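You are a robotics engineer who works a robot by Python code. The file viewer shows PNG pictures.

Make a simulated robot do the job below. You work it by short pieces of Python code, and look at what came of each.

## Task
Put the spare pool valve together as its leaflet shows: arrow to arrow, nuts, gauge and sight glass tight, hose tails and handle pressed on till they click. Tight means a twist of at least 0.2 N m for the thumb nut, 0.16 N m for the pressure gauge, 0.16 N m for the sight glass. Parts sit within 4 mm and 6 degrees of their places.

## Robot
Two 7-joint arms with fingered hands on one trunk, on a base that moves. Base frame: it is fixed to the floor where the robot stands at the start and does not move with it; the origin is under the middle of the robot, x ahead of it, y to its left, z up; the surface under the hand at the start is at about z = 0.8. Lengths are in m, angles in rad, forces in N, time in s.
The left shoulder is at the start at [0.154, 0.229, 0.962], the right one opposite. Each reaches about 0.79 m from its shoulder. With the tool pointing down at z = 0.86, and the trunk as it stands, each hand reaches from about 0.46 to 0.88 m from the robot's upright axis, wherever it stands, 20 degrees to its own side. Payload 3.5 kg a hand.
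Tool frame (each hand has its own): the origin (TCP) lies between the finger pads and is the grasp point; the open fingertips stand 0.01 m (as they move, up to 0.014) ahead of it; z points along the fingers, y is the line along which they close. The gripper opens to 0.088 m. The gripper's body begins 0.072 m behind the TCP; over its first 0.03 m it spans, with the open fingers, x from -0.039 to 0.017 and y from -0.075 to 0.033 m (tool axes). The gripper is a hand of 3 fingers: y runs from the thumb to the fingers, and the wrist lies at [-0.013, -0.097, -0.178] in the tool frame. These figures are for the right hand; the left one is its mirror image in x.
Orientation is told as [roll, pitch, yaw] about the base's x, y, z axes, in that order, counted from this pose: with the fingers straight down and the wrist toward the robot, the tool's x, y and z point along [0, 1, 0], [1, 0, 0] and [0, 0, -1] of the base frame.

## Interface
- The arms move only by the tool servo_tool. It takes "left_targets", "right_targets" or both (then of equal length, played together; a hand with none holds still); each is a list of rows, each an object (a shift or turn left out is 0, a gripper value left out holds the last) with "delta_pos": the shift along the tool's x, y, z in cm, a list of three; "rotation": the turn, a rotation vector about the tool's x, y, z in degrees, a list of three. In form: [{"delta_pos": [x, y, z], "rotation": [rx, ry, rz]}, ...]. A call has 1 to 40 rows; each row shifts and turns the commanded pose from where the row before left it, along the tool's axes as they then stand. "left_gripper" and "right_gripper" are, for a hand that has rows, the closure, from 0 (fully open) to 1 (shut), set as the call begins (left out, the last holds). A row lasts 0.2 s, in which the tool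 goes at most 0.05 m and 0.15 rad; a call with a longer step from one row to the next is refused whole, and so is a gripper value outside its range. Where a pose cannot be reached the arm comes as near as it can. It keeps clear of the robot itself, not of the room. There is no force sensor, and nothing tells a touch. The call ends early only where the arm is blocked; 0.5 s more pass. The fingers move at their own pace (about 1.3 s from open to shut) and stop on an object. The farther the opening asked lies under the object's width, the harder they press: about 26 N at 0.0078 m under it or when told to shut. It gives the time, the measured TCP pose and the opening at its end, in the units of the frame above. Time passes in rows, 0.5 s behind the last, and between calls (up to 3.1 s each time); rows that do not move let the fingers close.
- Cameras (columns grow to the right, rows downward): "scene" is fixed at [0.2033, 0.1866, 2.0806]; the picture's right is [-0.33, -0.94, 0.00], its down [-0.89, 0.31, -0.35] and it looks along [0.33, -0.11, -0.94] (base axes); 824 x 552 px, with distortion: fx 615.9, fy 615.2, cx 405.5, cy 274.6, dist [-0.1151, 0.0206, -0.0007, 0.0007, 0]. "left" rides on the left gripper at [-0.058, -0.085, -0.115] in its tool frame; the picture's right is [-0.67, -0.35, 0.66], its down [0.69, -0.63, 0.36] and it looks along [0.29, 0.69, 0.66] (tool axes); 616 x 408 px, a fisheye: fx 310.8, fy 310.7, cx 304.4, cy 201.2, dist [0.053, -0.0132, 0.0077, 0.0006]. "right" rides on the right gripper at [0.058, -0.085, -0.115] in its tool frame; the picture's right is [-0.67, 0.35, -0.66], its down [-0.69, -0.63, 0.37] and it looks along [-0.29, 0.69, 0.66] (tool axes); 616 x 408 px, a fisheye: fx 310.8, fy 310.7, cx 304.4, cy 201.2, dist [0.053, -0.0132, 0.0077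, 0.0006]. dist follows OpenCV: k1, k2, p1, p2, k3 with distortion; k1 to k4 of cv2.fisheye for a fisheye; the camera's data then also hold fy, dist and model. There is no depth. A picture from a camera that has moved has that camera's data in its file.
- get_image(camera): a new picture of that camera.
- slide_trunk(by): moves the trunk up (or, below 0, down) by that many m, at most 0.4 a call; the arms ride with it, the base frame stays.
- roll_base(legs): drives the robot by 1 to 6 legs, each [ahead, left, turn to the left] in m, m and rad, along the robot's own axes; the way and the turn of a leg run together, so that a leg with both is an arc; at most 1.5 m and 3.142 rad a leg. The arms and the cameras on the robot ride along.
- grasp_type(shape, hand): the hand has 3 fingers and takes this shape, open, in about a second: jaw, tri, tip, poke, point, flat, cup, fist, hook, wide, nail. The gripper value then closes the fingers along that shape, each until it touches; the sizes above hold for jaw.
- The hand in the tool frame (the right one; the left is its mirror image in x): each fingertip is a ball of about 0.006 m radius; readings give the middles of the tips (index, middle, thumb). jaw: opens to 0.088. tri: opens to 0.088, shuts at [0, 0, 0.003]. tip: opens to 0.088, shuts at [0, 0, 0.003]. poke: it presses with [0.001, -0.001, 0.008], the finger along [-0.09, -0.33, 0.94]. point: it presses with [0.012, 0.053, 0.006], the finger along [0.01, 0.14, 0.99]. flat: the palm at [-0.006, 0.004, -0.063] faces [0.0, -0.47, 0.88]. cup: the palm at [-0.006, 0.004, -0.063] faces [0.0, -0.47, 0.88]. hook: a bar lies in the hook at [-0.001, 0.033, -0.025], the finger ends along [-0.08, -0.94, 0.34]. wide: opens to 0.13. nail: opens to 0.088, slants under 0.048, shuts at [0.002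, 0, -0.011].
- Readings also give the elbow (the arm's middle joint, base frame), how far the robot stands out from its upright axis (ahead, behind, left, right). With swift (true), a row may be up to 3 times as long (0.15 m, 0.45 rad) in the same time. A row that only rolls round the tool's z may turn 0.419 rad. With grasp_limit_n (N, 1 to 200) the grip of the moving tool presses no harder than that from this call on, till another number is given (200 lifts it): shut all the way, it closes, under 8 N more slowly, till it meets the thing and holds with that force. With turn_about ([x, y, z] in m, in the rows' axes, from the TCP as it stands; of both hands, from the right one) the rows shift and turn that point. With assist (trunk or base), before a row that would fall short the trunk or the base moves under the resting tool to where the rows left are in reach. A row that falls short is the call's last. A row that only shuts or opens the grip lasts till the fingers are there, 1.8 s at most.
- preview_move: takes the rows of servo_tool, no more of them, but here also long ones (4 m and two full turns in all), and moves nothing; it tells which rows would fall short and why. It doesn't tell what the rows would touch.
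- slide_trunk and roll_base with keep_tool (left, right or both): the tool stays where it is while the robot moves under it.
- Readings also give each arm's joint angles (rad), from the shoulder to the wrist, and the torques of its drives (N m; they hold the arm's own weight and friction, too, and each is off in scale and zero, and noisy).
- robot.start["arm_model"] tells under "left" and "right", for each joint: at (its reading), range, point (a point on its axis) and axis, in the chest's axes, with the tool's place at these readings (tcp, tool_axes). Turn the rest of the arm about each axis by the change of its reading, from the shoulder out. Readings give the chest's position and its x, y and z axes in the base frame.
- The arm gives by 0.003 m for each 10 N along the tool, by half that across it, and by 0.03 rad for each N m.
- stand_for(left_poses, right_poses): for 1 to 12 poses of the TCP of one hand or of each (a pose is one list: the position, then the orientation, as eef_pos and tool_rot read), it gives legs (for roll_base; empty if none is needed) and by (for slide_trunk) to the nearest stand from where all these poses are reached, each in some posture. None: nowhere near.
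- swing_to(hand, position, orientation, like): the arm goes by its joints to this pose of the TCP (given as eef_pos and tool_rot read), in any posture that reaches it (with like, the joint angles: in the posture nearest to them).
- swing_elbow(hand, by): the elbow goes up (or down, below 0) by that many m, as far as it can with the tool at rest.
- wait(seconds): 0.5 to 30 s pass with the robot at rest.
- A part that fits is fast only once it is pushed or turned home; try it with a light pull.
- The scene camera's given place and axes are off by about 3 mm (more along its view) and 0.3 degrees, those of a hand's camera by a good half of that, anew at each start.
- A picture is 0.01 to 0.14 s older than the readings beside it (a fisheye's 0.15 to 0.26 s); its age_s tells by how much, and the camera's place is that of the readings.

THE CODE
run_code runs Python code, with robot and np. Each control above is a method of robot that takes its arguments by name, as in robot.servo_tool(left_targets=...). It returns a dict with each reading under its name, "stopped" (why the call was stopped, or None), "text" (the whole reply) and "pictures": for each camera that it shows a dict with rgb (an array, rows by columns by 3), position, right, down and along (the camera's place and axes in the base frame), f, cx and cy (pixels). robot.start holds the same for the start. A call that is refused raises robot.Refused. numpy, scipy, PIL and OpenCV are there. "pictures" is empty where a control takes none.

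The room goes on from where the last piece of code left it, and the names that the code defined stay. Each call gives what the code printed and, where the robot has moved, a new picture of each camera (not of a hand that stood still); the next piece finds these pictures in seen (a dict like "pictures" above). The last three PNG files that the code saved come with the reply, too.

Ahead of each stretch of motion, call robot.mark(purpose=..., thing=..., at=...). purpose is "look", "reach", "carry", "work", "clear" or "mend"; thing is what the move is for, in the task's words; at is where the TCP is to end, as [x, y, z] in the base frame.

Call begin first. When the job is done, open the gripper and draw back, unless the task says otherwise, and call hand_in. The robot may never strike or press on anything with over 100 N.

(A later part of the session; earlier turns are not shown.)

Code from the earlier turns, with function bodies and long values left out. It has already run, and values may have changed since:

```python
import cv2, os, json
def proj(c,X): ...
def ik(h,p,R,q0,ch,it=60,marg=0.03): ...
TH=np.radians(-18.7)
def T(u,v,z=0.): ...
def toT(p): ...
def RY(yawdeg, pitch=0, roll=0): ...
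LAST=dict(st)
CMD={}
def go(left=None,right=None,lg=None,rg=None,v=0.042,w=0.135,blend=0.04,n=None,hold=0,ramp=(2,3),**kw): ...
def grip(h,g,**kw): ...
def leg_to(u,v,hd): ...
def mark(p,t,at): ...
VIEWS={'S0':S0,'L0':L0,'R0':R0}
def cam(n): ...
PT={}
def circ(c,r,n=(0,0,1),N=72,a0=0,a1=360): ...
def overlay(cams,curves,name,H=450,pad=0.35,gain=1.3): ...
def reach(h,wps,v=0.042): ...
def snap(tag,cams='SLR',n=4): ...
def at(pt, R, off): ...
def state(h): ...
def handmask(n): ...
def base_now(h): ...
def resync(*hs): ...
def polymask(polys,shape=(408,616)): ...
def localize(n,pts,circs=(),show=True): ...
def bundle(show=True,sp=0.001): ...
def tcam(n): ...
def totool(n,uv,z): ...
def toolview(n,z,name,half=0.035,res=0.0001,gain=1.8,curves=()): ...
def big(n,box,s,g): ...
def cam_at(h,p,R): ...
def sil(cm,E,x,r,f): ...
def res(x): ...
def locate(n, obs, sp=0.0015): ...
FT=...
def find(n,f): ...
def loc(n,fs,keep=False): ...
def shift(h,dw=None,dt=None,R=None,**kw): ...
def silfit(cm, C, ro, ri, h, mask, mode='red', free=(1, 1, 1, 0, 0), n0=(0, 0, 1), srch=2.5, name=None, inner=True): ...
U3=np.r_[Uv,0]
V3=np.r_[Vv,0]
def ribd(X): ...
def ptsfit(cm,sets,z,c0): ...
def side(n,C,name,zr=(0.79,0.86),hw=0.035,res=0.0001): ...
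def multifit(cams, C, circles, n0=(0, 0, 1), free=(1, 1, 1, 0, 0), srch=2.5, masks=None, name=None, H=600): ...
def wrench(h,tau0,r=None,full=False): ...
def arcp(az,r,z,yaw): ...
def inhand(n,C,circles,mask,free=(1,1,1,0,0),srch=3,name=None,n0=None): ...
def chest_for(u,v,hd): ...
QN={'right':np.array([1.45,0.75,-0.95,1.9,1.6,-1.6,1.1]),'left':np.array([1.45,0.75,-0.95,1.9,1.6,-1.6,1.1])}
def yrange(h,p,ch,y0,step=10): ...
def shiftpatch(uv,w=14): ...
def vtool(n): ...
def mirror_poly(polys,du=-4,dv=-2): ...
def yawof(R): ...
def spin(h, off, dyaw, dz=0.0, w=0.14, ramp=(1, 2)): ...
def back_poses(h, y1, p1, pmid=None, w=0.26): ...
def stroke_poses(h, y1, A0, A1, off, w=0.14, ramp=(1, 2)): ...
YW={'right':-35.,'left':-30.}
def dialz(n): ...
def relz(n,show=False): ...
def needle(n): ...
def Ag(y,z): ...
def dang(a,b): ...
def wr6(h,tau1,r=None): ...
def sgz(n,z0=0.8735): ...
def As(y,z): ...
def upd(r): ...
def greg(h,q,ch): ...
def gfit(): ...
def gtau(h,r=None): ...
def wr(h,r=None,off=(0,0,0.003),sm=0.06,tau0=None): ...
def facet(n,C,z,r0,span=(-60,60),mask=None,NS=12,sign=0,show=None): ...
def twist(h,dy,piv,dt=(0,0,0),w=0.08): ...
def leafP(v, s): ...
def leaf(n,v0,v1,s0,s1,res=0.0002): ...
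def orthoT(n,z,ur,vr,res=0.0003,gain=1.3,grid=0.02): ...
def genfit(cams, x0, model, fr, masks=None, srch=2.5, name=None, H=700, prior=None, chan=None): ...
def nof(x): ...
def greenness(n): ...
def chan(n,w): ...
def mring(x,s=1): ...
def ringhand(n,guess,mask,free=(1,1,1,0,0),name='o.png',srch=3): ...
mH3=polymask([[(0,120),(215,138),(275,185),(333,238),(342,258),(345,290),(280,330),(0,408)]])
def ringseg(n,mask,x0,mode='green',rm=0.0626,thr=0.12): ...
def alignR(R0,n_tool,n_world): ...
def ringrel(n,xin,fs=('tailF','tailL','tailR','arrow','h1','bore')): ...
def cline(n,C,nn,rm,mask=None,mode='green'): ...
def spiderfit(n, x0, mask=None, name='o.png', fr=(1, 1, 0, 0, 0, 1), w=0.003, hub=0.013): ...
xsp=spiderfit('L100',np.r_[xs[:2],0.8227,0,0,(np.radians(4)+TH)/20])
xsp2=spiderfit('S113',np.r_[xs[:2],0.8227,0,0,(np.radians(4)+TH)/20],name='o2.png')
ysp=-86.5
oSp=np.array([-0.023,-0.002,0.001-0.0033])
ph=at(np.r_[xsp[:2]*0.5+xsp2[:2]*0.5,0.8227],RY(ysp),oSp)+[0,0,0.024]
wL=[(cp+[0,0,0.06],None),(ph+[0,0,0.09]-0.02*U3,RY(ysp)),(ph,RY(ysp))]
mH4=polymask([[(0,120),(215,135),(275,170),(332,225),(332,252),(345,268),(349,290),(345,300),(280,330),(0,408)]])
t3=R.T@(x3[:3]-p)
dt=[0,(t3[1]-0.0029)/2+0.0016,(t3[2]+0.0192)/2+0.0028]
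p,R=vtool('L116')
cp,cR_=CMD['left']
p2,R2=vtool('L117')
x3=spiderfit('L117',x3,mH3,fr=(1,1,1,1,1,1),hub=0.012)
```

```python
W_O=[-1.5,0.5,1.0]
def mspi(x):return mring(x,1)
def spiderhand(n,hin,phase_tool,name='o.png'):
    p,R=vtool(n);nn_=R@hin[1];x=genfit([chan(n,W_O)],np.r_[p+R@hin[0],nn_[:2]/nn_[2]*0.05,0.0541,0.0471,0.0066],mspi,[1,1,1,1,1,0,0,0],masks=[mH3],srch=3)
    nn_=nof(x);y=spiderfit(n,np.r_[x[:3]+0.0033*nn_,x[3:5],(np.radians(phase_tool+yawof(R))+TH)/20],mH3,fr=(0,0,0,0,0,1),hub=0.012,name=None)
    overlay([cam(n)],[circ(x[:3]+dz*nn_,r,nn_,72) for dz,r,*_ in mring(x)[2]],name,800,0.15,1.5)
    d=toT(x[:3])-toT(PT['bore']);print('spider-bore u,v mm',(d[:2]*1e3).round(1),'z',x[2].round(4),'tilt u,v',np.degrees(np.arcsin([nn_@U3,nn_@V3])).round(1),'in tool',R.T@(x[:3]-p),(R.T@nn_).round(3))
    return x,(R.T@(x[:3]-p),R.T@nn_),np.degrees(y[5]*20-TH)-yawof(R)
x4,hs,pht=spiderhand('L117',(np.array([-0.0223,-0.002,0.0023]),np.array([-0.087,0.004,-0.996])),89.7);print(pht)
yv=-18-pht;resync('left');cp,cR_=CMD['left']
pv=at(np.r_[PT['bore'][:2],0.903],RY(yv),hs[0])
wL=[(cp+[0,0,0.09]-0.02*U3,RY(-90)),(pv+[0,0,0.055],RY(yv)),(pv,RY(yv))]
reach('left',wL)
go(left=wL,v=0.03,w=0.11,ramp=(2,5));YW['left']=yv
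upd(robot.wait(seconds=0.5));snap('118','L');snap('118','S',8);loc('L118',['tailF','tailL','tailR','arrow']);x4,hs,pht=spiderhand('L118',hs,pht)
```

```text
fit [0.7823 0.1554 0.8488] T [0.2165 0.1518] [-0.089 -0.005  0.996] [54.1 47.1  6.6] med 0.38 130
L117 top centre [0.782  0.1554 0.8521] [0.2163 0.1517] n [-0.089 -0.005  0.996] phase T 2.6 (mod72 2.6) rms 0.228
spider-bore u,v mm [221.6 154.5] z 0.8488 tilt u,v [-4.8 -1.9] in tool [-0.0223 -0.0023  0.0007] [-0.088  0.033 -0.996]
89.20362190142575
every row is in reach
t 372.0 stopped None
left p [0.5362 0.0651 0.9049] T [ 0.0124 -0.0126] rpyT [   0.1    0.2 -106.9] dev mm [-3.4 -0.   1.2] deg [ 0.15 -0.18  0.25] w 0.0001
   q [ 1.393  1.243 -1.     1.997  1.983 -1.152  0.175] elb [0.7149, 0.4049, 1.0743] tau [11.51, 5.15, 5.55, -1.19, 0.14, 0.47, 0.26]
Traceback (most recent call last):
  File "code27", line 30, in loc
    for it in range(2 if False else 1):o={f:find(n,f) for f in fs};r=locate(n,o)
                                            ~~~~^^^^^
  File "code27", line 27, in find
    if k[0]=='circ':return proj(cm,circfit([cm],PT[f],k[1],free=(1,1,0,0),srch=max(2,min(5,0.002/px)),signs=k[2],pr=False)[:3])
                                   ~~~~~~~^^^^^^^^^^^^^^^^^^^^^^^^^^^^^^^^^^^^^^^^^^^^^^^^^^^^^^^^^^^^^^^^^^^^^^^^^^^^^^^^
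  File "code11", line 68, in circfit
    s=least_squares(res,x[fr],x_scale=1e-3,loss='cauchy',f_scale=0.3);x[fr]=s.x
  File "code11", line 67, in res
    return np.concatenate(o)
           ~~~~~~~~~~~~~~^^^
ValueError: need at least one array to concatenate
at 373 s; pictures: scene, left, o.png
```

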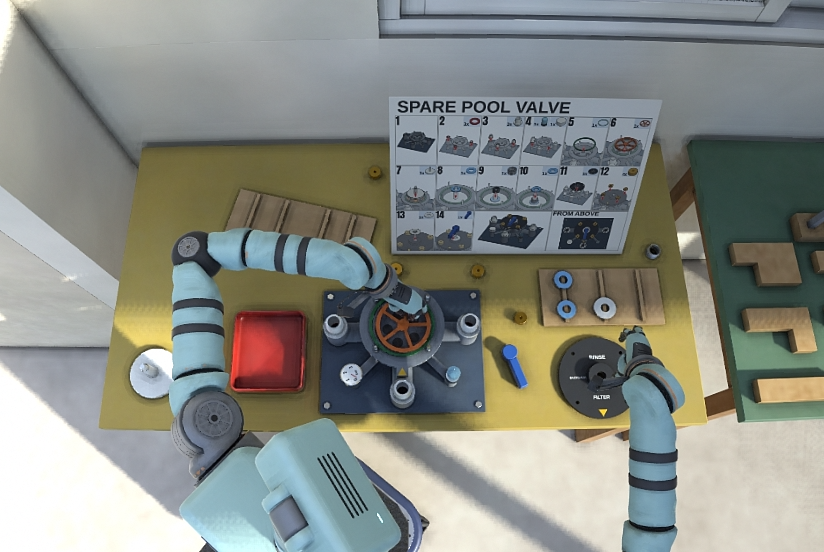

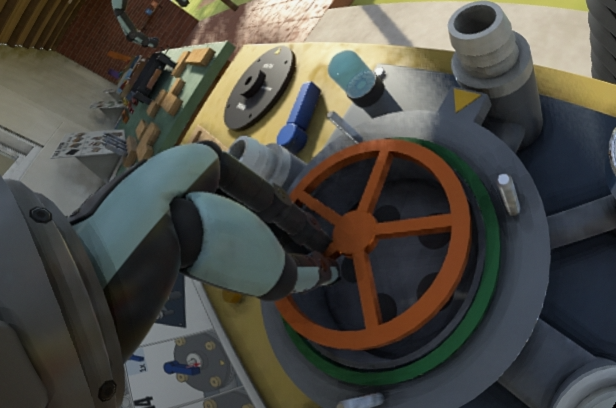

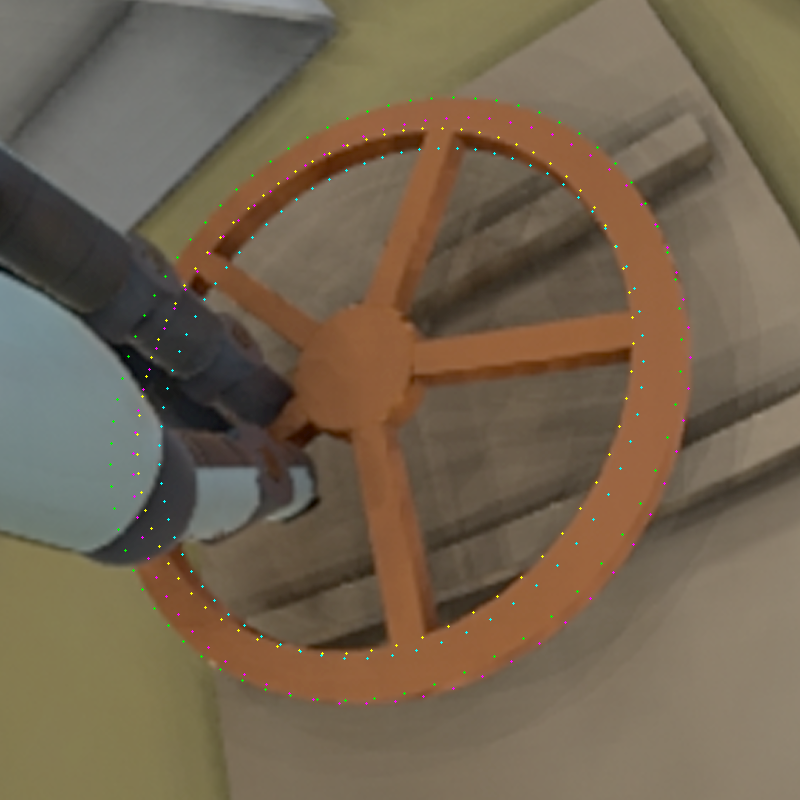

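```python
PT['flange']=np.r_[PT['bore'][:2],0.8833];FT['flange']=('circ',[0.0862],[0])
loc('L118',['tailF','tailR','arrow','bore','flange']);x4,hs,pht=spiderhand('L118',hs,pht)
mSc2=polymask([[(330,270),(440,270),(432,318),(415,320),(395,310),(375,305),(330,310)]],shape=(552,824))
xS=genfit([chan('S118',W_O)],x4,mspi,[1,1,0,0,0,0,0,0],masks=[mSc2],srch=2.5,name=None);print((toT(xS[:3])-toT(PT['bore']))*1e3)
y_=spiderfit('S118',np.r_[xS[:3]+[0,0,0.0033],xS[3:5],(np.radians(-18)+TH)/20],mSc2,name='o2.png');print((toT(y_[:3])-toT(PT['bore']))*1e3)
```

```text
L118 corr [ 0.4 -1.7 -0.8] [ 0.05  0.03 -0.  ] {'tailF': 0.2, 'tailR': 0.1, 'arrow': 0.2, 'bore': 3.4, 'flange': 1.4}
  tool [0.5354 0.0648 0.9021] [ 0.0118 -0.0132]
fit [0.5189 0.0793 0.9002] T [-0.0086 -0.0047] [-0.117  0.044  0.992] [54.1 47.1  6.6] med 0.27 128
L118 top centre [0.5185 0.0794 0.9035] [-0.009  -0.0047] n [-0.117  0.044  0.992] phase T -17.7 (mod72 54.3) rms 0.212
spider-bore u,v mm [-3.5 -2.1] z 0.9002 tilt u,v [-7.2  0.2] in tool [-0.0219 -0.0021  0.0018] [-0.118  0.031 -0.992]
fit [0.518  0.0791 0.9002] T [-0.0093 -0.0052] [-0.117  0.044  0.992] [54.1 47.1  6.6] med 0.18 109
[-4.2451 -2.5252 12.764 ]
S118 top centre [0.5174 0.0793 0.9035] [-0.01   -0.0052] n [-0.117  0.044  0.992] phase T -16.8 (mod72 55.2) rms 0.163
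[-4.9292 -2.5427 16.064 ]
at 373 s; pictures: o.png, o2.png
```

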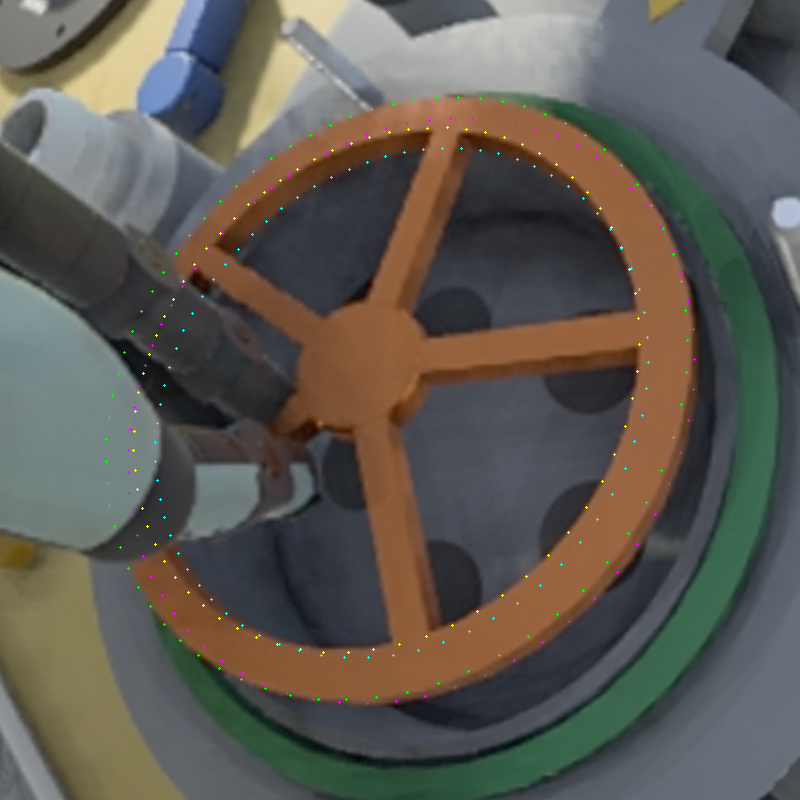

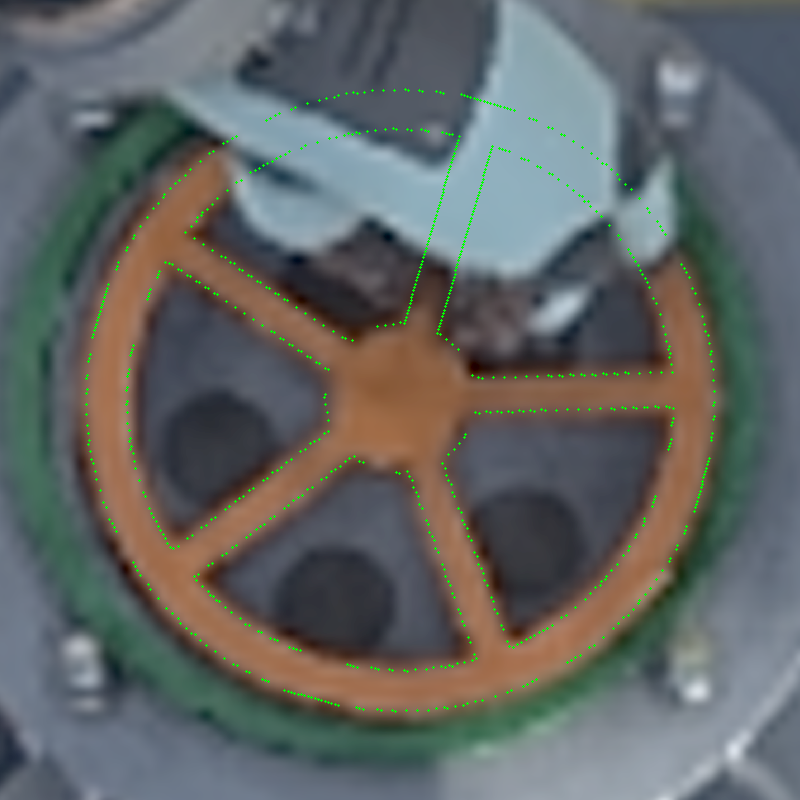

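```python
shift('left',dw=0.004*U3+0.0024*V3,R=RY(yv-0.3),v=0.003,ramp=(0,1))
upd(robot.wait(seconds=0.5));snap('119','L');snap('119','S',8);loc('L119',['tailF','tailR','arrow','flange']);x4,hs,pht=spiderhand('L119',hs,pht)
xS=genfit([chan('S119',W_O)],x4,mspi,[1,1,0,0,0,0,0,0],masks=[mSc2],srch=2.5,name=None);print((toT(xS[:3])-toT(PT['bore']))*1e3)
```

```text
t 373.4 stopped None
left p [0.543  0.0664 0.9048] T [ 0.0184 -0.0092] rpyT [   0.1    0.2 -107.3] dev mm [2.3 0.4 0.3] deg [ 0.11 -0.15  0.21] w 0.0001
   q [ 1.386  1.248 -0.993  1.979  2.007 -1.159  0.138] elb [0.7138, 0.406, 1.071] tau [11.71, 5.18, 5.52, -1.51, 0.08, 0.49, 0.23]
L119 corr [ 1.2 -1.7 -0.1] [ 0.02  0.01 -0.01] {'tailF': 0.2, 'tailR': 0.1, 'arrow': 0.5, 'flange': 0.2}
  tool [0.5413 0.0649 0.9018] [ 0.0173 -0.0111]
fit [0.5249 0.0798 0.9004] T [-0.003  -0.0023] [-0.124  0.043  0.991] [54.1 47.1  6.6] med 0.32 126
L119 top centre [0.5245 0.08   0.9037] [-0.0035 -0.0023] n [-0.124  0.043  0.991] phase T -18.2 (mod72 53.8) rms 0.221
spider-bore u,v mm [2.  0.4] z 0.9004 tilt u,v [-7.5  0.1] in tool [-0.022  -0.0024  0.0013] [-0.123  0.036 -0.992]
fit [0.5243 0.0797 0.9004] T [-0.0035 -0.0026] [-0.124  0.043  0.991] [54.1 47.1  6.6] med 0.21 106
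[ 1.509   0.0709 12.9642]
at 374 s; pictures: scene, left, o.png
```

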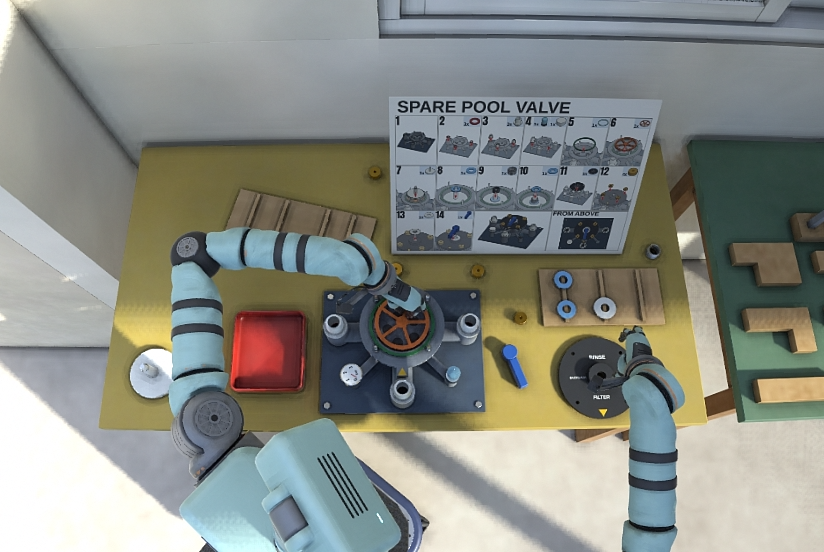

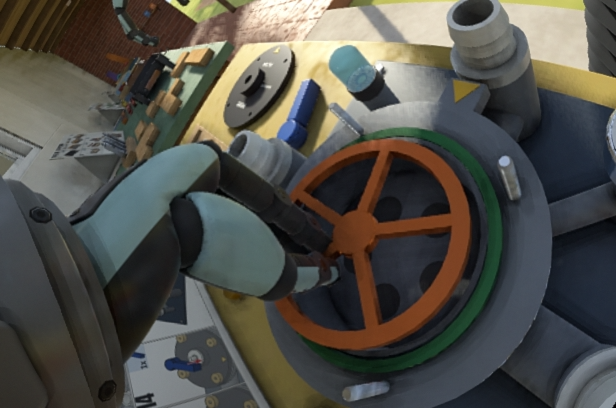

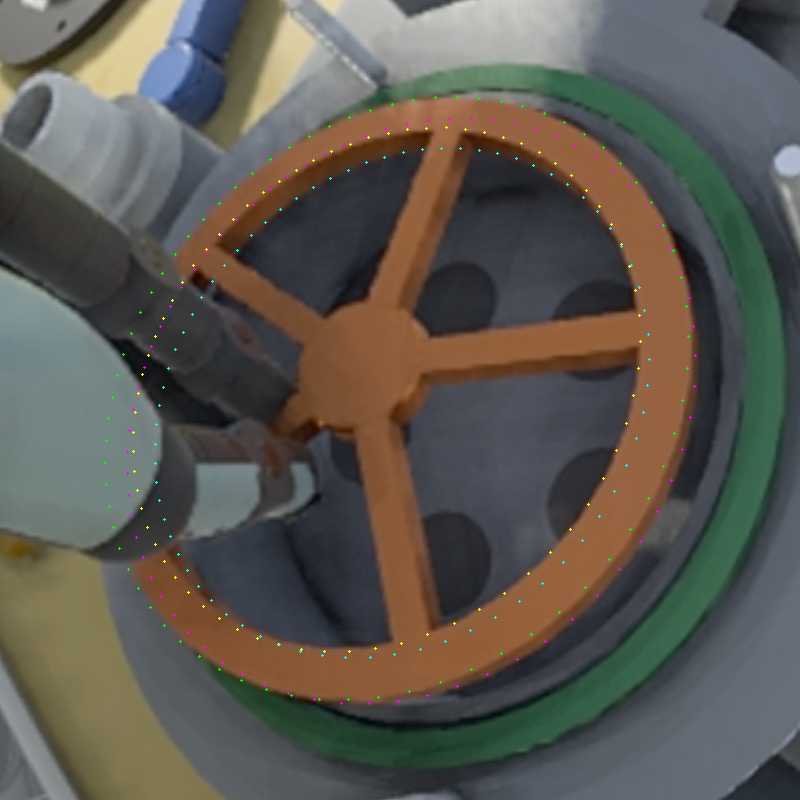

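```python
cp,cR_=CMD['left']
go(left=[(cp-0.0016*U3-0.0002*V3+[0,0,-0.007],None),(cp-0.0016*U3-0.0002*V3+[0,0,-0.024],None)],v=0.006,blend=0.003,ramp=(1,2))
upd(robot.wait(seconds=0.5));wr('left');snap('120','L');loc('L120',['tailF','arrow','flange']);x4,hs,pht=spiderhand('L120',hs,pht)
```

```text
t 375.5 stopped None
left p [0.5398 0.0663 0.8794] T [ 0.0154 -0.0103] rpyT [   0.1    0.2 -107.3] dev mm [ 0.7 -0.  -1.1] deg [ 0.11 -0.15  0.21] w 0.0001
   q [ 1.335  1.23  -1.005  1.986  1.939 -1.115  0.126] elb [0.713, 0.4075, 1.0582] tau [11.12, 5.77, 5.19, -0.73, 0.03, 0.4, 0.23]
  F [0.3 0.1 0.4] Ftool [ 0.2 -0.3 -0.4] M [-0.    0.   -0.02] sdMz 0.06 chi2 [0.2]
Traceback (most recent call last):
  File "code27", line 30, in loc
    for it in range(2 if False else 1):o={f:find(n,f) for f in fs};r=locate(n,o)
                                            ~~~~^^^^^
  File "code27", line 27, in find
    if k[0]=='circ':return proj(cm,circfit([cm],PT[f],k[1],free=(1,1,0,0),srch=max(2,min(5,0.002/px)),signs=k[2],pr=False)[:3])
                                   ~~~~~~~^^^^^^^^^^^^^^^^^^^^^^^^^^^^^^^^^^^^^^^^^^^^^^^^^^^^^^^^^^^^^^^^^^^^^^^^^^^^^^^^
  File "code11", line 68, in circfit
    s=least_squares(res,x[fr],x_scale=1e-3,loss='cauchy',f_scale=0.3);x[fr]=s.x
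  File "code11", line 67, in res
    return np.concatenate(o)
           ~~~~~~~~~~~~~~^^^
ValueError: need at least one array to concatenate
at 376 s; pictures: scene, left
```

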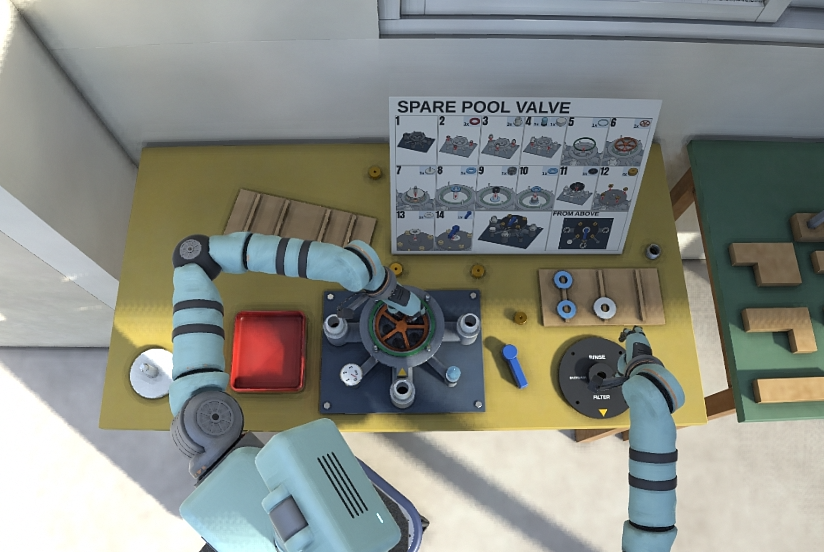

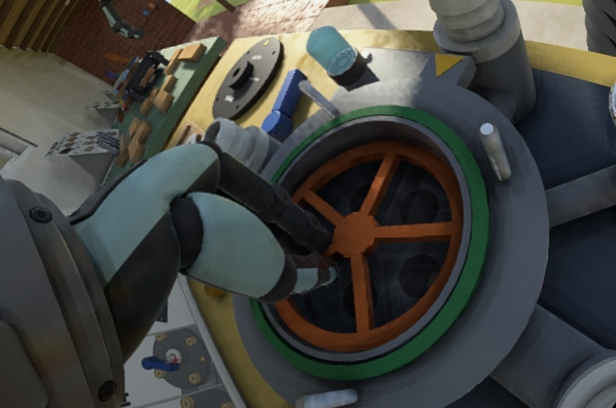

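```python
def boremask(n,base):
    m=np.zeros((408,616),np.uint8);cv2.fillPoly(m,[np.round(proj(cam(n),circ(PT['bore'],0.0545,N=72))).astype(np.int32)],1);return m*base
p,R=loc('L120',['arrow','flange','bore']);snap('120','S',8)
nn_=R@hs[1];x5=np.r_[p+R@hs[0]+0.0033*nn_,nn_[:2]/nn_[2]*0.05,(np.radians(-23)+TH)/20]
x5=spiderfit('L120',x5,boremask('L120',mH3),fr=(1,1,0,0,0,1),hub=0.012);x5=spiderfit('L120',x5,boremask('L120',mH3),fr=(1,1,1,1,1,1),hub=0.012)
print((toT(x5[:3])-toT(PT['bore']))*1e3,R.T@(x5[:3]-p),R.T@nof(x5),LAST['left_fingertips'])
y_=spiderfit('S120',x5,mSc2,name='o2.png');print((toT(y_[:3])-toT(PT['bore']))*1e3)
```

```text
L120 corr [ 0.3 -0.2 -0.6] [0.01 0.01 0.03] {'arrow': 0.1, 'flange': 0.8, 'bore': 0.6}
  tool [0.5394 0.0659 0.8769] [ 0.0152 -0.0108]
L120 top centre [0.5237 0.0821 0.8788] [-0.0049 -0.0005] n [-0.121  0.043  0.992] phase T -21.9 (mod72 50.1) rms 0.307
L120 top centre [0.5233 0.0806 0.8758] [-0.0048 -0.0021] n [-0.16   0.041  0.986] phase T -21.0 (mod72 51.0) rms 0.210
[  0.2193   0.5813 -11.6376] [-0.0217 -0.0023  0.001 ] [-0.1523  0.0603 -0.9865] [[-0.0051, 0.0057, 0.004], [0.0094, 0.0072, 0.0038], [-0.0003, -0.0074, 0.0033]]
S120 top centre [0.523  0.0809 0.8758] [-0.0052 -0.0019] n [-0.16   0.041  0.986] phase T -19.1 (mod72 52.9) rms 0.313
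[ -0.1313   0.7738 -11.6376]
at 376 s; pictures: o.png, o2.png
```

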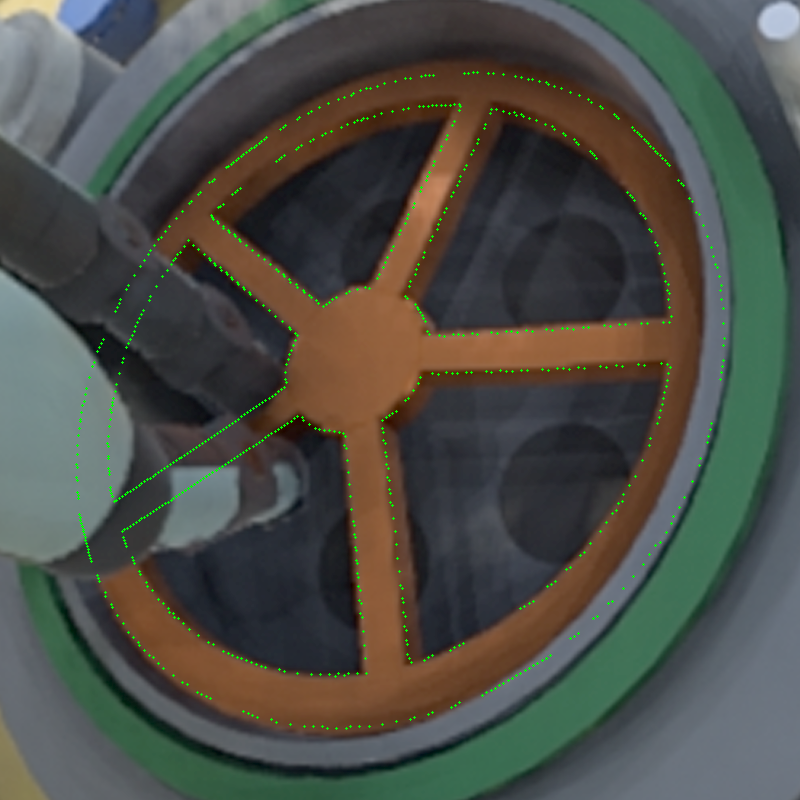

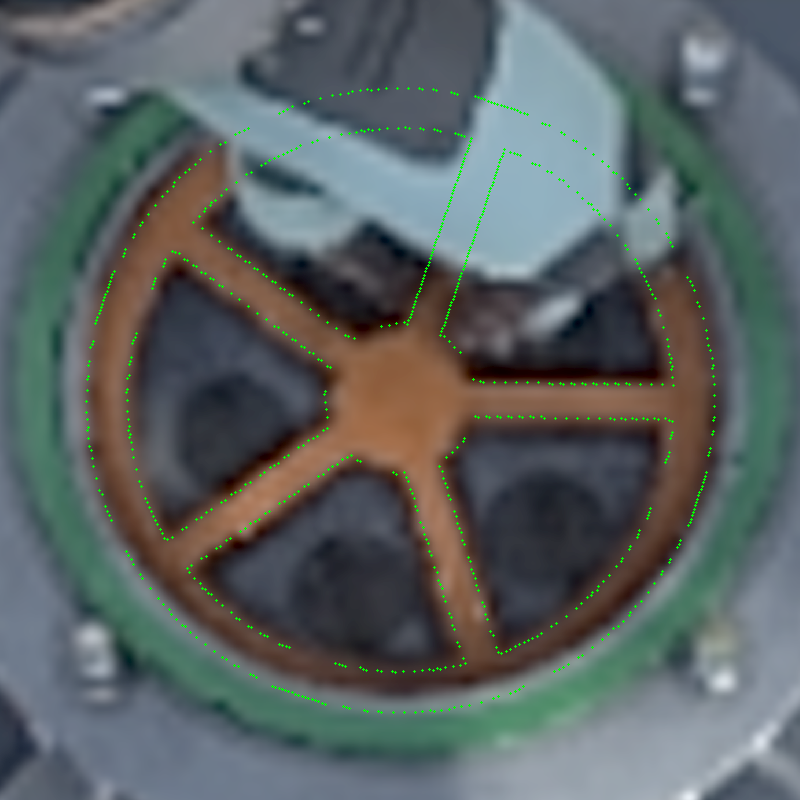

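```python
oc=R.T@(x5[:3]-p);cp,cR_=CMD['left'];A=cp+cR_@oc;yv=yv-0.3+2.3
go(left=[(at(A+[0,0,-0.007],RY(yv),oc),RY(yv)),(at(A+[0,0,-0.0155]-0.0004*V3,RY(yv),oc),RY(yv))],v=0.004,blend=0.003,ramp=(1,2));YW['left']=yv
upd(robot.wait(seconds=0.5));wr('left');snap('121','L');p,R=loc('L121',['arrow','flange','bore'])
x5=np.r_[PT['bore'][:2],0.8615,-0.004,0.001,(np.radians(-18)+TH)/20]
x5=spiderfit('L121',x5,boremask('L121',mH3),fr=(1,1,0,0,0,1),hub=0.012);x5=spiderfit('L121',x5,boremask('L121',mH3),fr=(1,1,1,1,1,1),hub=0.012)
print((toT(x5[:3])-toT(PT['bore']))*1e3,R.T@(x5[:3]-p),R.T@nof(x5),LAST['left_fingertips'])
```

```text
t 377.4 stopped None
left p [0.5423 0.0669 0.8647] T [ 0.0176 -0.0089] rpyT [   0.1    0.  -105.2] dev mm [ 2.8  0.3 -0.3] deg [-0.06 -0.1   0.03] w 0.0001
   q [ 1.299  1.229 -1.018  2.     1.862 -1.072  0.164] elb [0.7108, 0.4106, 1.0494] tau [10.43, 5.6, 5.37, -0.98, 0.06, 0.51, 0.22]
  F [-0.1  0.5  0.5] Ftool [-0.3 -0.4 -0.5] M [-0.   -0.01  0.05] sdMz 0.06 chi2 [0.6]
L121 corr [ 0.5 -1.  -1.6] [ 0.02  0.01 -0.05] {'arrow': 0.1, 'flange': 0.8, 'bore': 0.7}
  tool [0.5409 0.0675 0.8611] [ 0.016  -0.0088]
L121 top centre [0.524  0.0818 0.8615] [-0.0045 -0.0006] n [-0.08   0.02   0.997] phase T -16.8 (mod72 55.2) rms 0.235
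L121 top centre [0.5236 0.0812 0.8609] [-0.0047 -0.0013] n [-0.095 -0.01   0.995] phase T -16.5 (mod72 55.5) rms 0.198
[  0.3653   1.3236 -26.5217] [-0.0219 -0.0018  0.0001] [-0.071   0.062  -0.9956] [[-0.0051, 0.0057, 0.004], [0.0094, 0.0072, 0.0038], [-0.0003, -0.0074, 0.0033]]
at 378 s; pictures: scene, left, o.png
```

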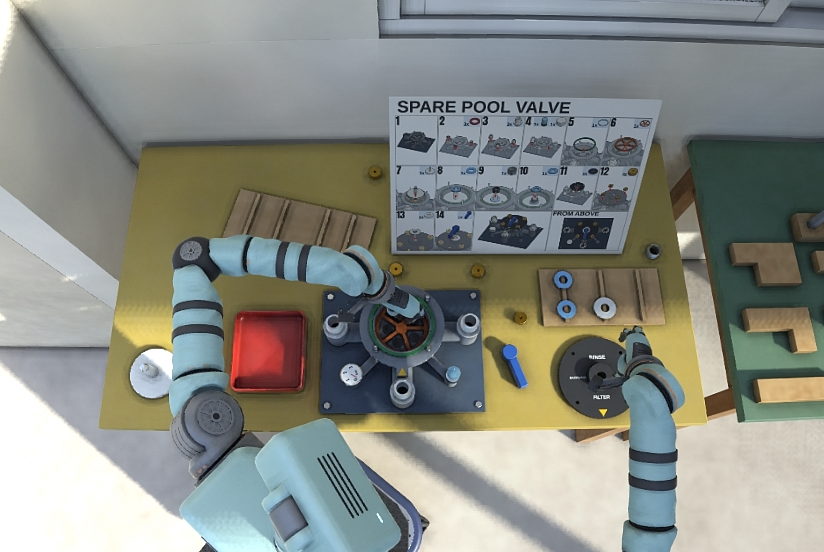

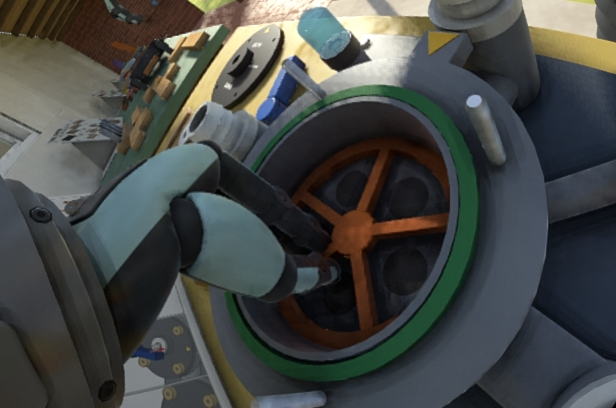

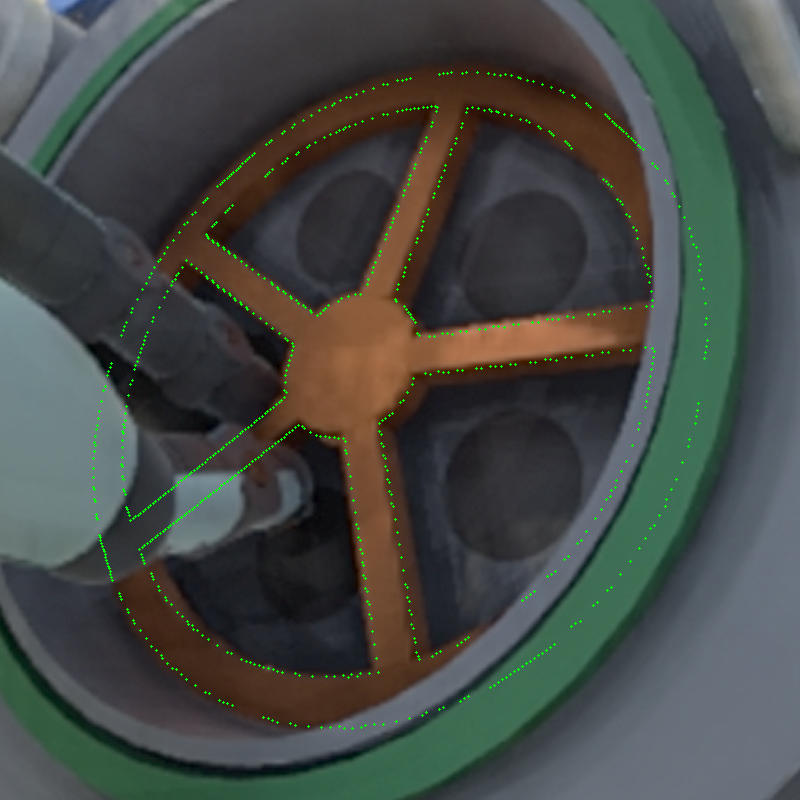

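```python
mark('clear','spider gasket',np.r_[PT['bore'][:2],0.95])
grip('left',0.85)
upd(robot.wait(seconds=0.5));wr('left');snap('122','L');p,R=loc('L122',['arrow','flange','bore'])
x5=np.r_[PT['bore'][:2],0.8573,0,0,(np.radians(-18)+TH)/20]
x5=spiderfit('L122',x5,boremask('L122',mH4),fr=(1,1,0,0,0,1),hub=0.012);x5=spiderfit('L122',x5,boremask('L122',mH4),fr=(1,1,1,1,1,1),hub=0.012)
print((toT(x5[:3])-toT(PT['bore']))*1e3)
```

```text
t 379.2 stopped None
left p [0.5421 0.0668 0.8648] T [ 0.0174 -0.0091] rpyT [   0.1    0.  -105.2] dev mm [ 2.6  0.2 -0.2] deg [-0.06 -0.1   0.03] w 0.0134
   q [ 1.299  1.229 -1.018  2.     1.862 -1.072  0.164] elb [0.7108, 0.4106, 1.0494] tau [11.11, 5.91, 5.51, -0.8, 0.06, 0.49, 0.22]
tips [[-0.0047, 0.014, 0.0041], [0.01, 0.0132, 0.0027], [-0.0004, -0.014, 0.0028]]
  F [-0.3 -0.5 -0.2] Ftool [0.  0.6 0.2] M [ 0.   -0.01 -0.02] sdMz 0.06 chi2 [0.3]
L122 corr [ 0.5 -1.  -1.7] [ 0.02  0.01 -0.05] {'arrow': 0.1, 'flange': 1.0, 'bore': 0.8}
  tool [0.5409 0.0675 0.8612] [ 0.016  -0.0088]
L122 top centre [0.5245 0.082  0.8573] [-0.0041 -0.0004] n [0. 0. 1.] phase T -16.8 (mod72 55.2) rms 0.199
L122 top centre [0.5242 0.0814 0.8565] [-0.0042 -0.001 ] n [-0.008  0.012  1.   ] phase T -16.5 (mod72 55.5) rms 0.187
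[  0.8438   1.6596 -30.9496]
at 380 s; pictures: scene, left, o.png
```

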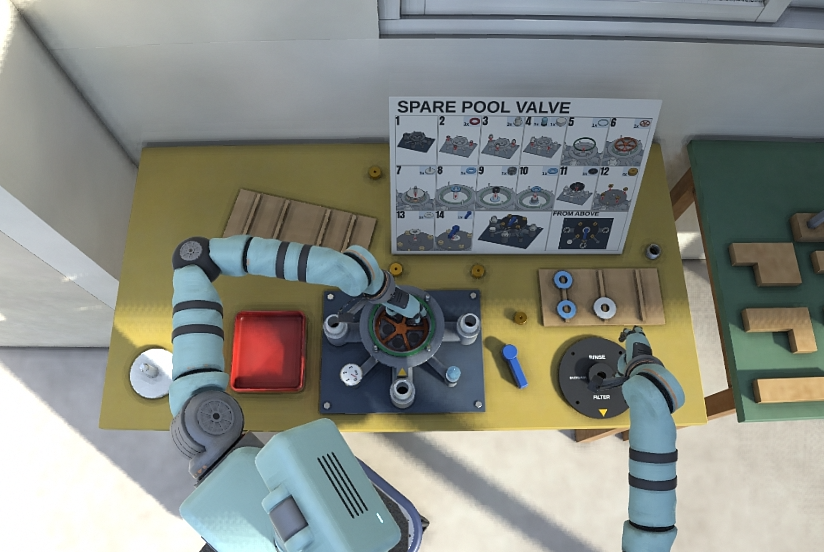

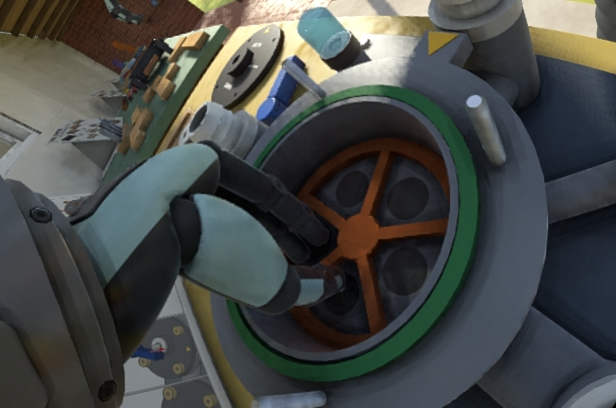

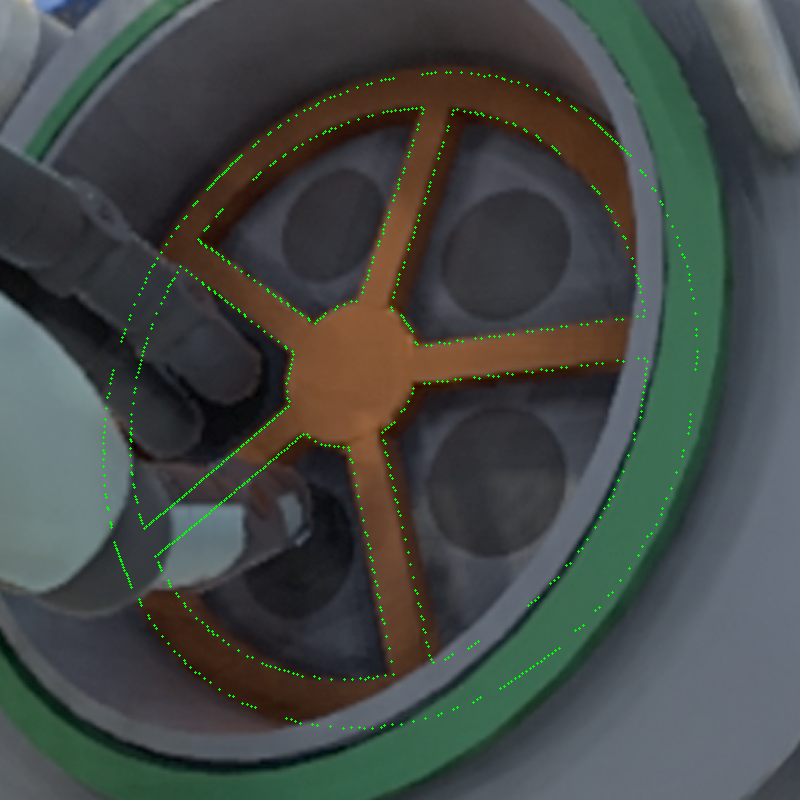

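```python
Pr=T(-0.093,0.53,0.83);L_=[]
for n_ in VIEWS:
    cm=cam(n_);d=Pr-cm['position']
    if d@cm['along']<0.45*np.linalg.norm(d):continue
    uv=proj(cm,Pr);H_,W_=cm['rgb'].shape[:2]
    if 15<uv[0]<W_-15 and 15<uv[1]<H_-15:L_.append((n_,uv.round().tolist(),round(float(np.linalg.norm(d)),2)))
print([l for l in L_ if l[0][0]!='S'])
overlay([cam(n_) for n_ in['S99','R68']+[l[0] for l in L_ if l[0][0]=='L'][:2]],[np.array([Pr+[0,0,0.06],Pr-[0,0,0.03],Pr+0.06*U3,Pr-0.06*U3,Pr+0.06*V3,Pr-0.06*V3])],'o.png',600,0.1,1.0)
```

```text
[('R27', [335.0, 29.0], 0.64), ('R28', [342.0, 23.0], 0.64), ('R29', [344.0, 23.0], 0.64), ('R30', [345.0, 23.0], 0.64), ('R48', [450.0, 233.0], 0.57), ('R49', [449.0, 232.0], 0.57), ('R50', [451.0, 230.0], 0.57), ('R51', [454.0, 230.0], 0.57), ('R52', [456.0, 229.0], 0.57), ('R53', [456.0, 229.0], 0.56), ('R56', [457.0, 226.0], 0.57), ('R57', [457.0, 226.0], 0.57), ('R58', [458.0, 226.0], 0.57), ('R60', [458.0, 227.0], 0.56), ('R61', [458.0, 227.0], 0.57), ('R63', [456.0, 228.0], 0.57), ('R64', [455.0, 228.0], 0.57), ('R67', [464.0, 249.0], 0.57), ('R68', [328.0, 28.0], 0.54), ('R70', [465.0, 248.0], 0.57), ('R72', [466.0, 250.0], 0.57)]
at 380 s; pictures: o.png
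```

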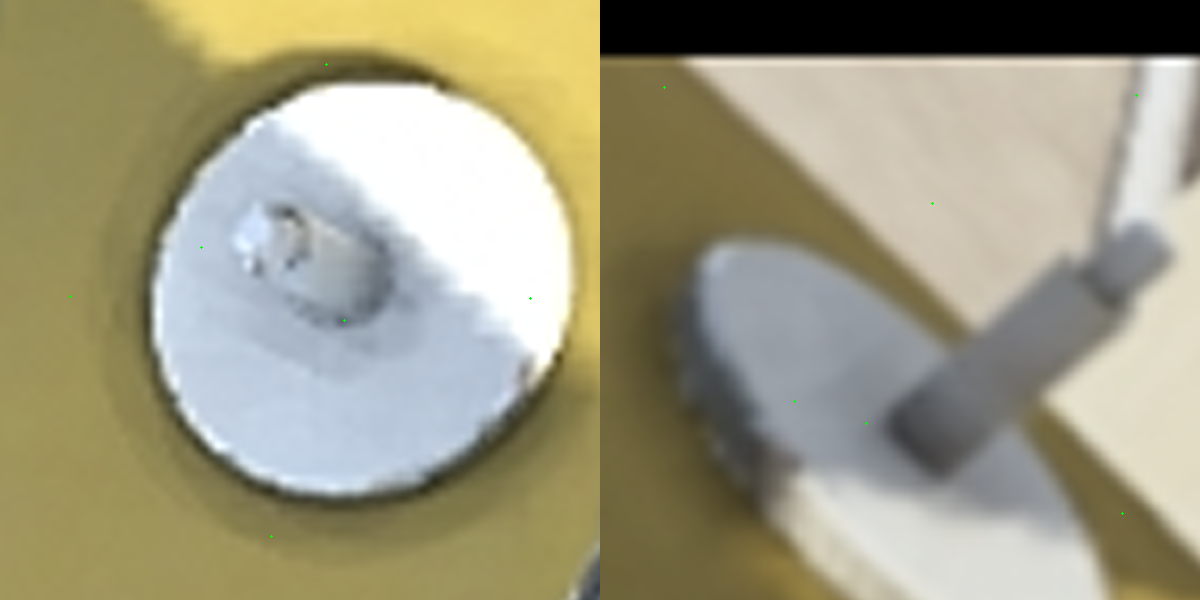

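```python
def mdisc(x):r,h=x[5:7];return x[:3],nof(x),[(0,r,0,0,360),(-h,r,0,-60,60)]
xr=genfit([cam('S99'),cam('R68')],np.r_[T(-0.092,0.505,0.811),0,0,0.053,0.01],mdisc,[1,1,0,0,0,1,0],srch=6)
xr=genfit([cam('S99'),cam('R68')],xr,mdisc,[1,1,1,0,0,1,1],srch=2)
overlay([cam('S99'),cam('R68')],[circ(xr[:3],xr[5],N=48),circ(xr[:3]-[0,0,xr[6]],xr[5],N=48),np.array([xr[:3]+[0,0,z_] for z_ in np.arange(0,0.09,0.01)])],'o.png',700,0.1,1.0)
```

```text
fit [0.6152 0.6045 0.811 ] T [-0.0857  0.5237] [0. 0. 1.] [53.3 10. ] med 0.27 201
fit [0.6154 0.6042 0.8096] T [-0.0854  0.5235] [0. 0. 1.] [53.8  5.3] med 0.25 227
at 380 s; pictures: o.png
```

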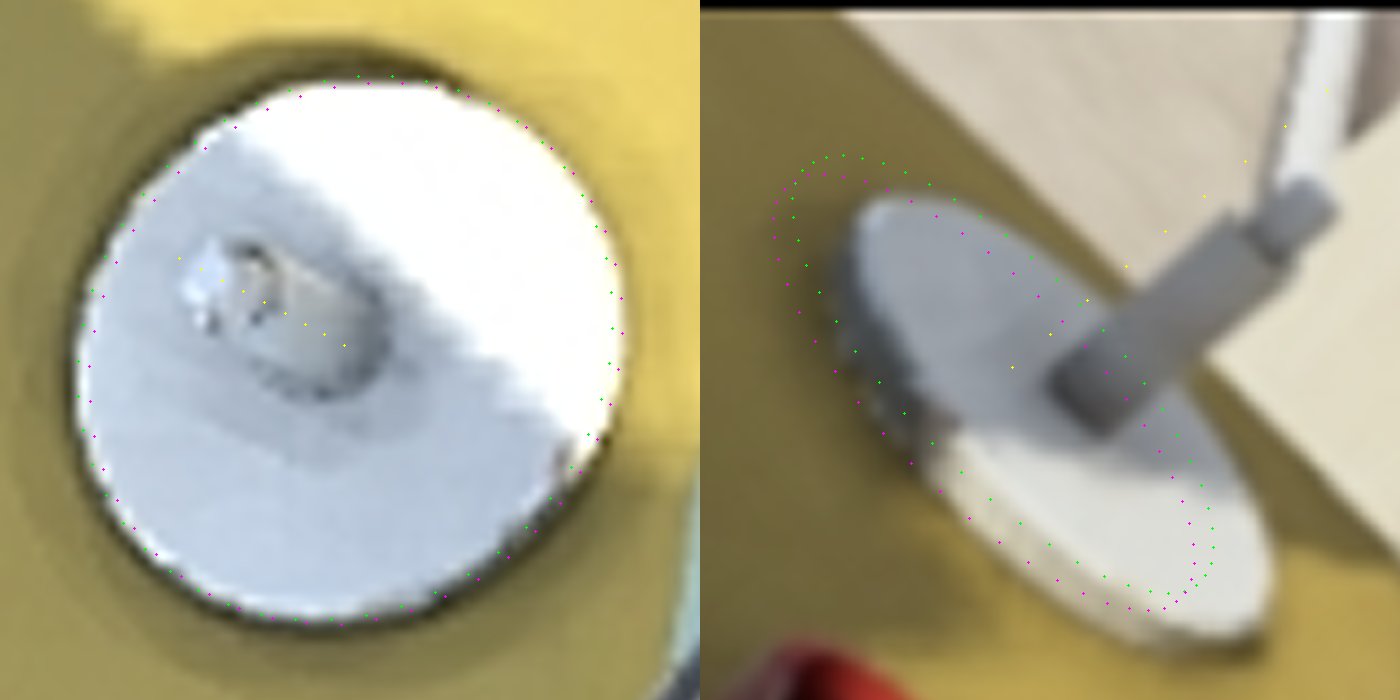

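```python
Vc=PT['bore'][:2]
studs={k_:np.r_[Vc+0.0735*(np.cos(np.radians(a_))*U3+np.sin(np.radians(a_))*V3)[:2],0.905] for k_,a_ in(('FL',45),('FR',-45),('NL',135),('NR',-135))}
def yr(h,p,ch):
    for y0 in ((0,30,-30,60,-60,90) if h=='right' else (-60,-90,-30,0,30,-120,60)):
        q,e=ik(h,p,RY(y0),QN[h],ch,100)
        if e<1e-3:return yrange(h,p,ch,y0,15)
    return None
for stand in[(-0.515,-0.08,0),(-0.47,-0.05,-15),(-0.46,-0.04,-23)]:
    ch=chest_for(*stand);print(stand)
    for nm,h,p in[('rotor','left',T(-0.086,0.5235,0.85)),('valve','left',np.r_[Vc,0.906]),('nutD','left',T(0.387,0.0576,0.812)),('nutA','left',T(0.143,0.01,0.812)),('FL','left',studs['FL']),('FR','left',studs['FR']),('spring','right',T(0.178,-0.575,0.815)),('valve','right',np.r_[Vc,0.89]),('nutA','right',T(0.143,0.01,0.812)),('lid','right',T(-0.1046,-0.415,0.82)),('handle','right',T(-0.04,-0.235,0.82)),('FL','right',studs['FL']),('NR','right',studs['NR'])]:
        print('   ',nm,h,yr(h,p,ch))
```

```text
(-0.515, -0.08, 0)
    rotor left ((-75, 135), 0.98)
    valve left ((-135, 75), 1.94)
    nutD left None
    nutA left ((-90, 75), 1.11)
    FL left ((-135, 75), 1.73)
    FR left ((-150, 75), 1.65)
    spring right ((-75, 15), 0.69)
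    valve right ((-60, 165), 1.71)
    nutA right ((-15, 60), 0.85)
    lid right ((0, 15), 2.42)
    handle right ((-30, 150), 2.29)
    FL right ((-45, 120), 1.31)
    NR right ((-60, 150), 2.05)
(-0.47, -0.05, -15)
    rotor left ((-75, 105), 1.32)
    valve left ((-150, -45), 2.35)
    nutD left None
    nutA left ((-165, 45), 1.7)
    FL left ((-135, 30), 2.17)
    FR left ((-150, 60), 2.09)
    spring right ((-60, -15), 0.62)
    valve right ((-60, 150), 1.69)
    nutA right ((-15, 60), 0.74)
    lid right ((-45, 135), 2.36)
    handle right ((-30, 150), 2.23)
    FL right ((-45, 105), 1.27)
    NR right ((-60, 150), 2.03)
(-0.46, -0.04, -23)
    rotor left ((-75, 105), 1.36)
    valve left ((-150, -60), 2.48)
    nutD left ((-30, 30), 0.3)
    nutA left ((-165, 30), 1.87)
    FL left ((-135, -45), 2.3)
    FR left ((-150, 15), 2.25)
    spring right None
    valve right ((-60, 135), 1.61)
    nutA right ((0, 45), 0.45)
    lid right ((-60, 120), 2.26)
    handle right ((-45, 150), 2.14)
    FL right ((-30, 90), 1.17)
    NR right ((-60, 150), 1.96)
at 380 s; pictures: none, as the robot has not moved
```

```python
stand=(-0.50,-0.075,-4);ch=chest_for(*stand)
for nm,h,p in[('rotor','left',T(-0.086,0.5235,0.85)),('valve','left',np.r_[Vc,0.906]),('spring','right',T(0.178,-0.575,0.815)),('lid','right',T(-0.1046,-0.415,0.82)),('lid up','right',T(-0.1046,-0.415,0.95)),('FL','right',studs['FL'])]:print(nm,h,yr(h,p,ch))
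resync('left');cp,cR_=CMD['left']
wL=[(cp+[0,0,0.075],None),(T(0.09,0.13,0.975),RY(-55))]
reach('left',wL)
mark('clear','spider gasket',wL[-1][0])
go(left=wL,ramp=(4,3),blend=0.025)
snap('123','S',8)
y_=spiderfit('S123',x5,None,name='o2.png');print((toT(y_[:3])-toT(PT['bore']))*1e3)
print(leg_to(*stand))
```

```text
rotor left ((-30, 15), 1.4)
valve left ((-135, 75), 2.07)
spring right ((-75, 15), 0.68)
lid right ((0, 135), 2.43)
lid up right ((0, 90), 2.43)
FL right ((-45, 105), 1.3)
every row is in reach
t 382.6 stopped None
left p [0.6558 0.175  0.9763] T [0.0904 0.1299] rpyT [ -0.2   0.1 -55.2] dev mm [ 0.4 -0.3  1.3] deg [ 0.06  0.2  -0.21] w 0.0127
   q [ 1.4    1.841 -0.948  2.265  1.847 -1.166  0.979] elb [0.6871, 0.558, 1.1579] tau [5.99, 5.86, 4.46, -3.45, -0.15, 0.4, 0.28]
S123 top centre [0.5233 0.0812 0.8565] [-0.005  -0.0015] n [-0.008  0.012  1.   ] phase T -16.9 (mod72 55.1) rms 0.289
[  0.0181   1.1767 -30.9496]
[0.06452826101355952, -0.27545381547211173, 0.6188102597972871]
at 383 s; pictures: scene, left, o2.png
```

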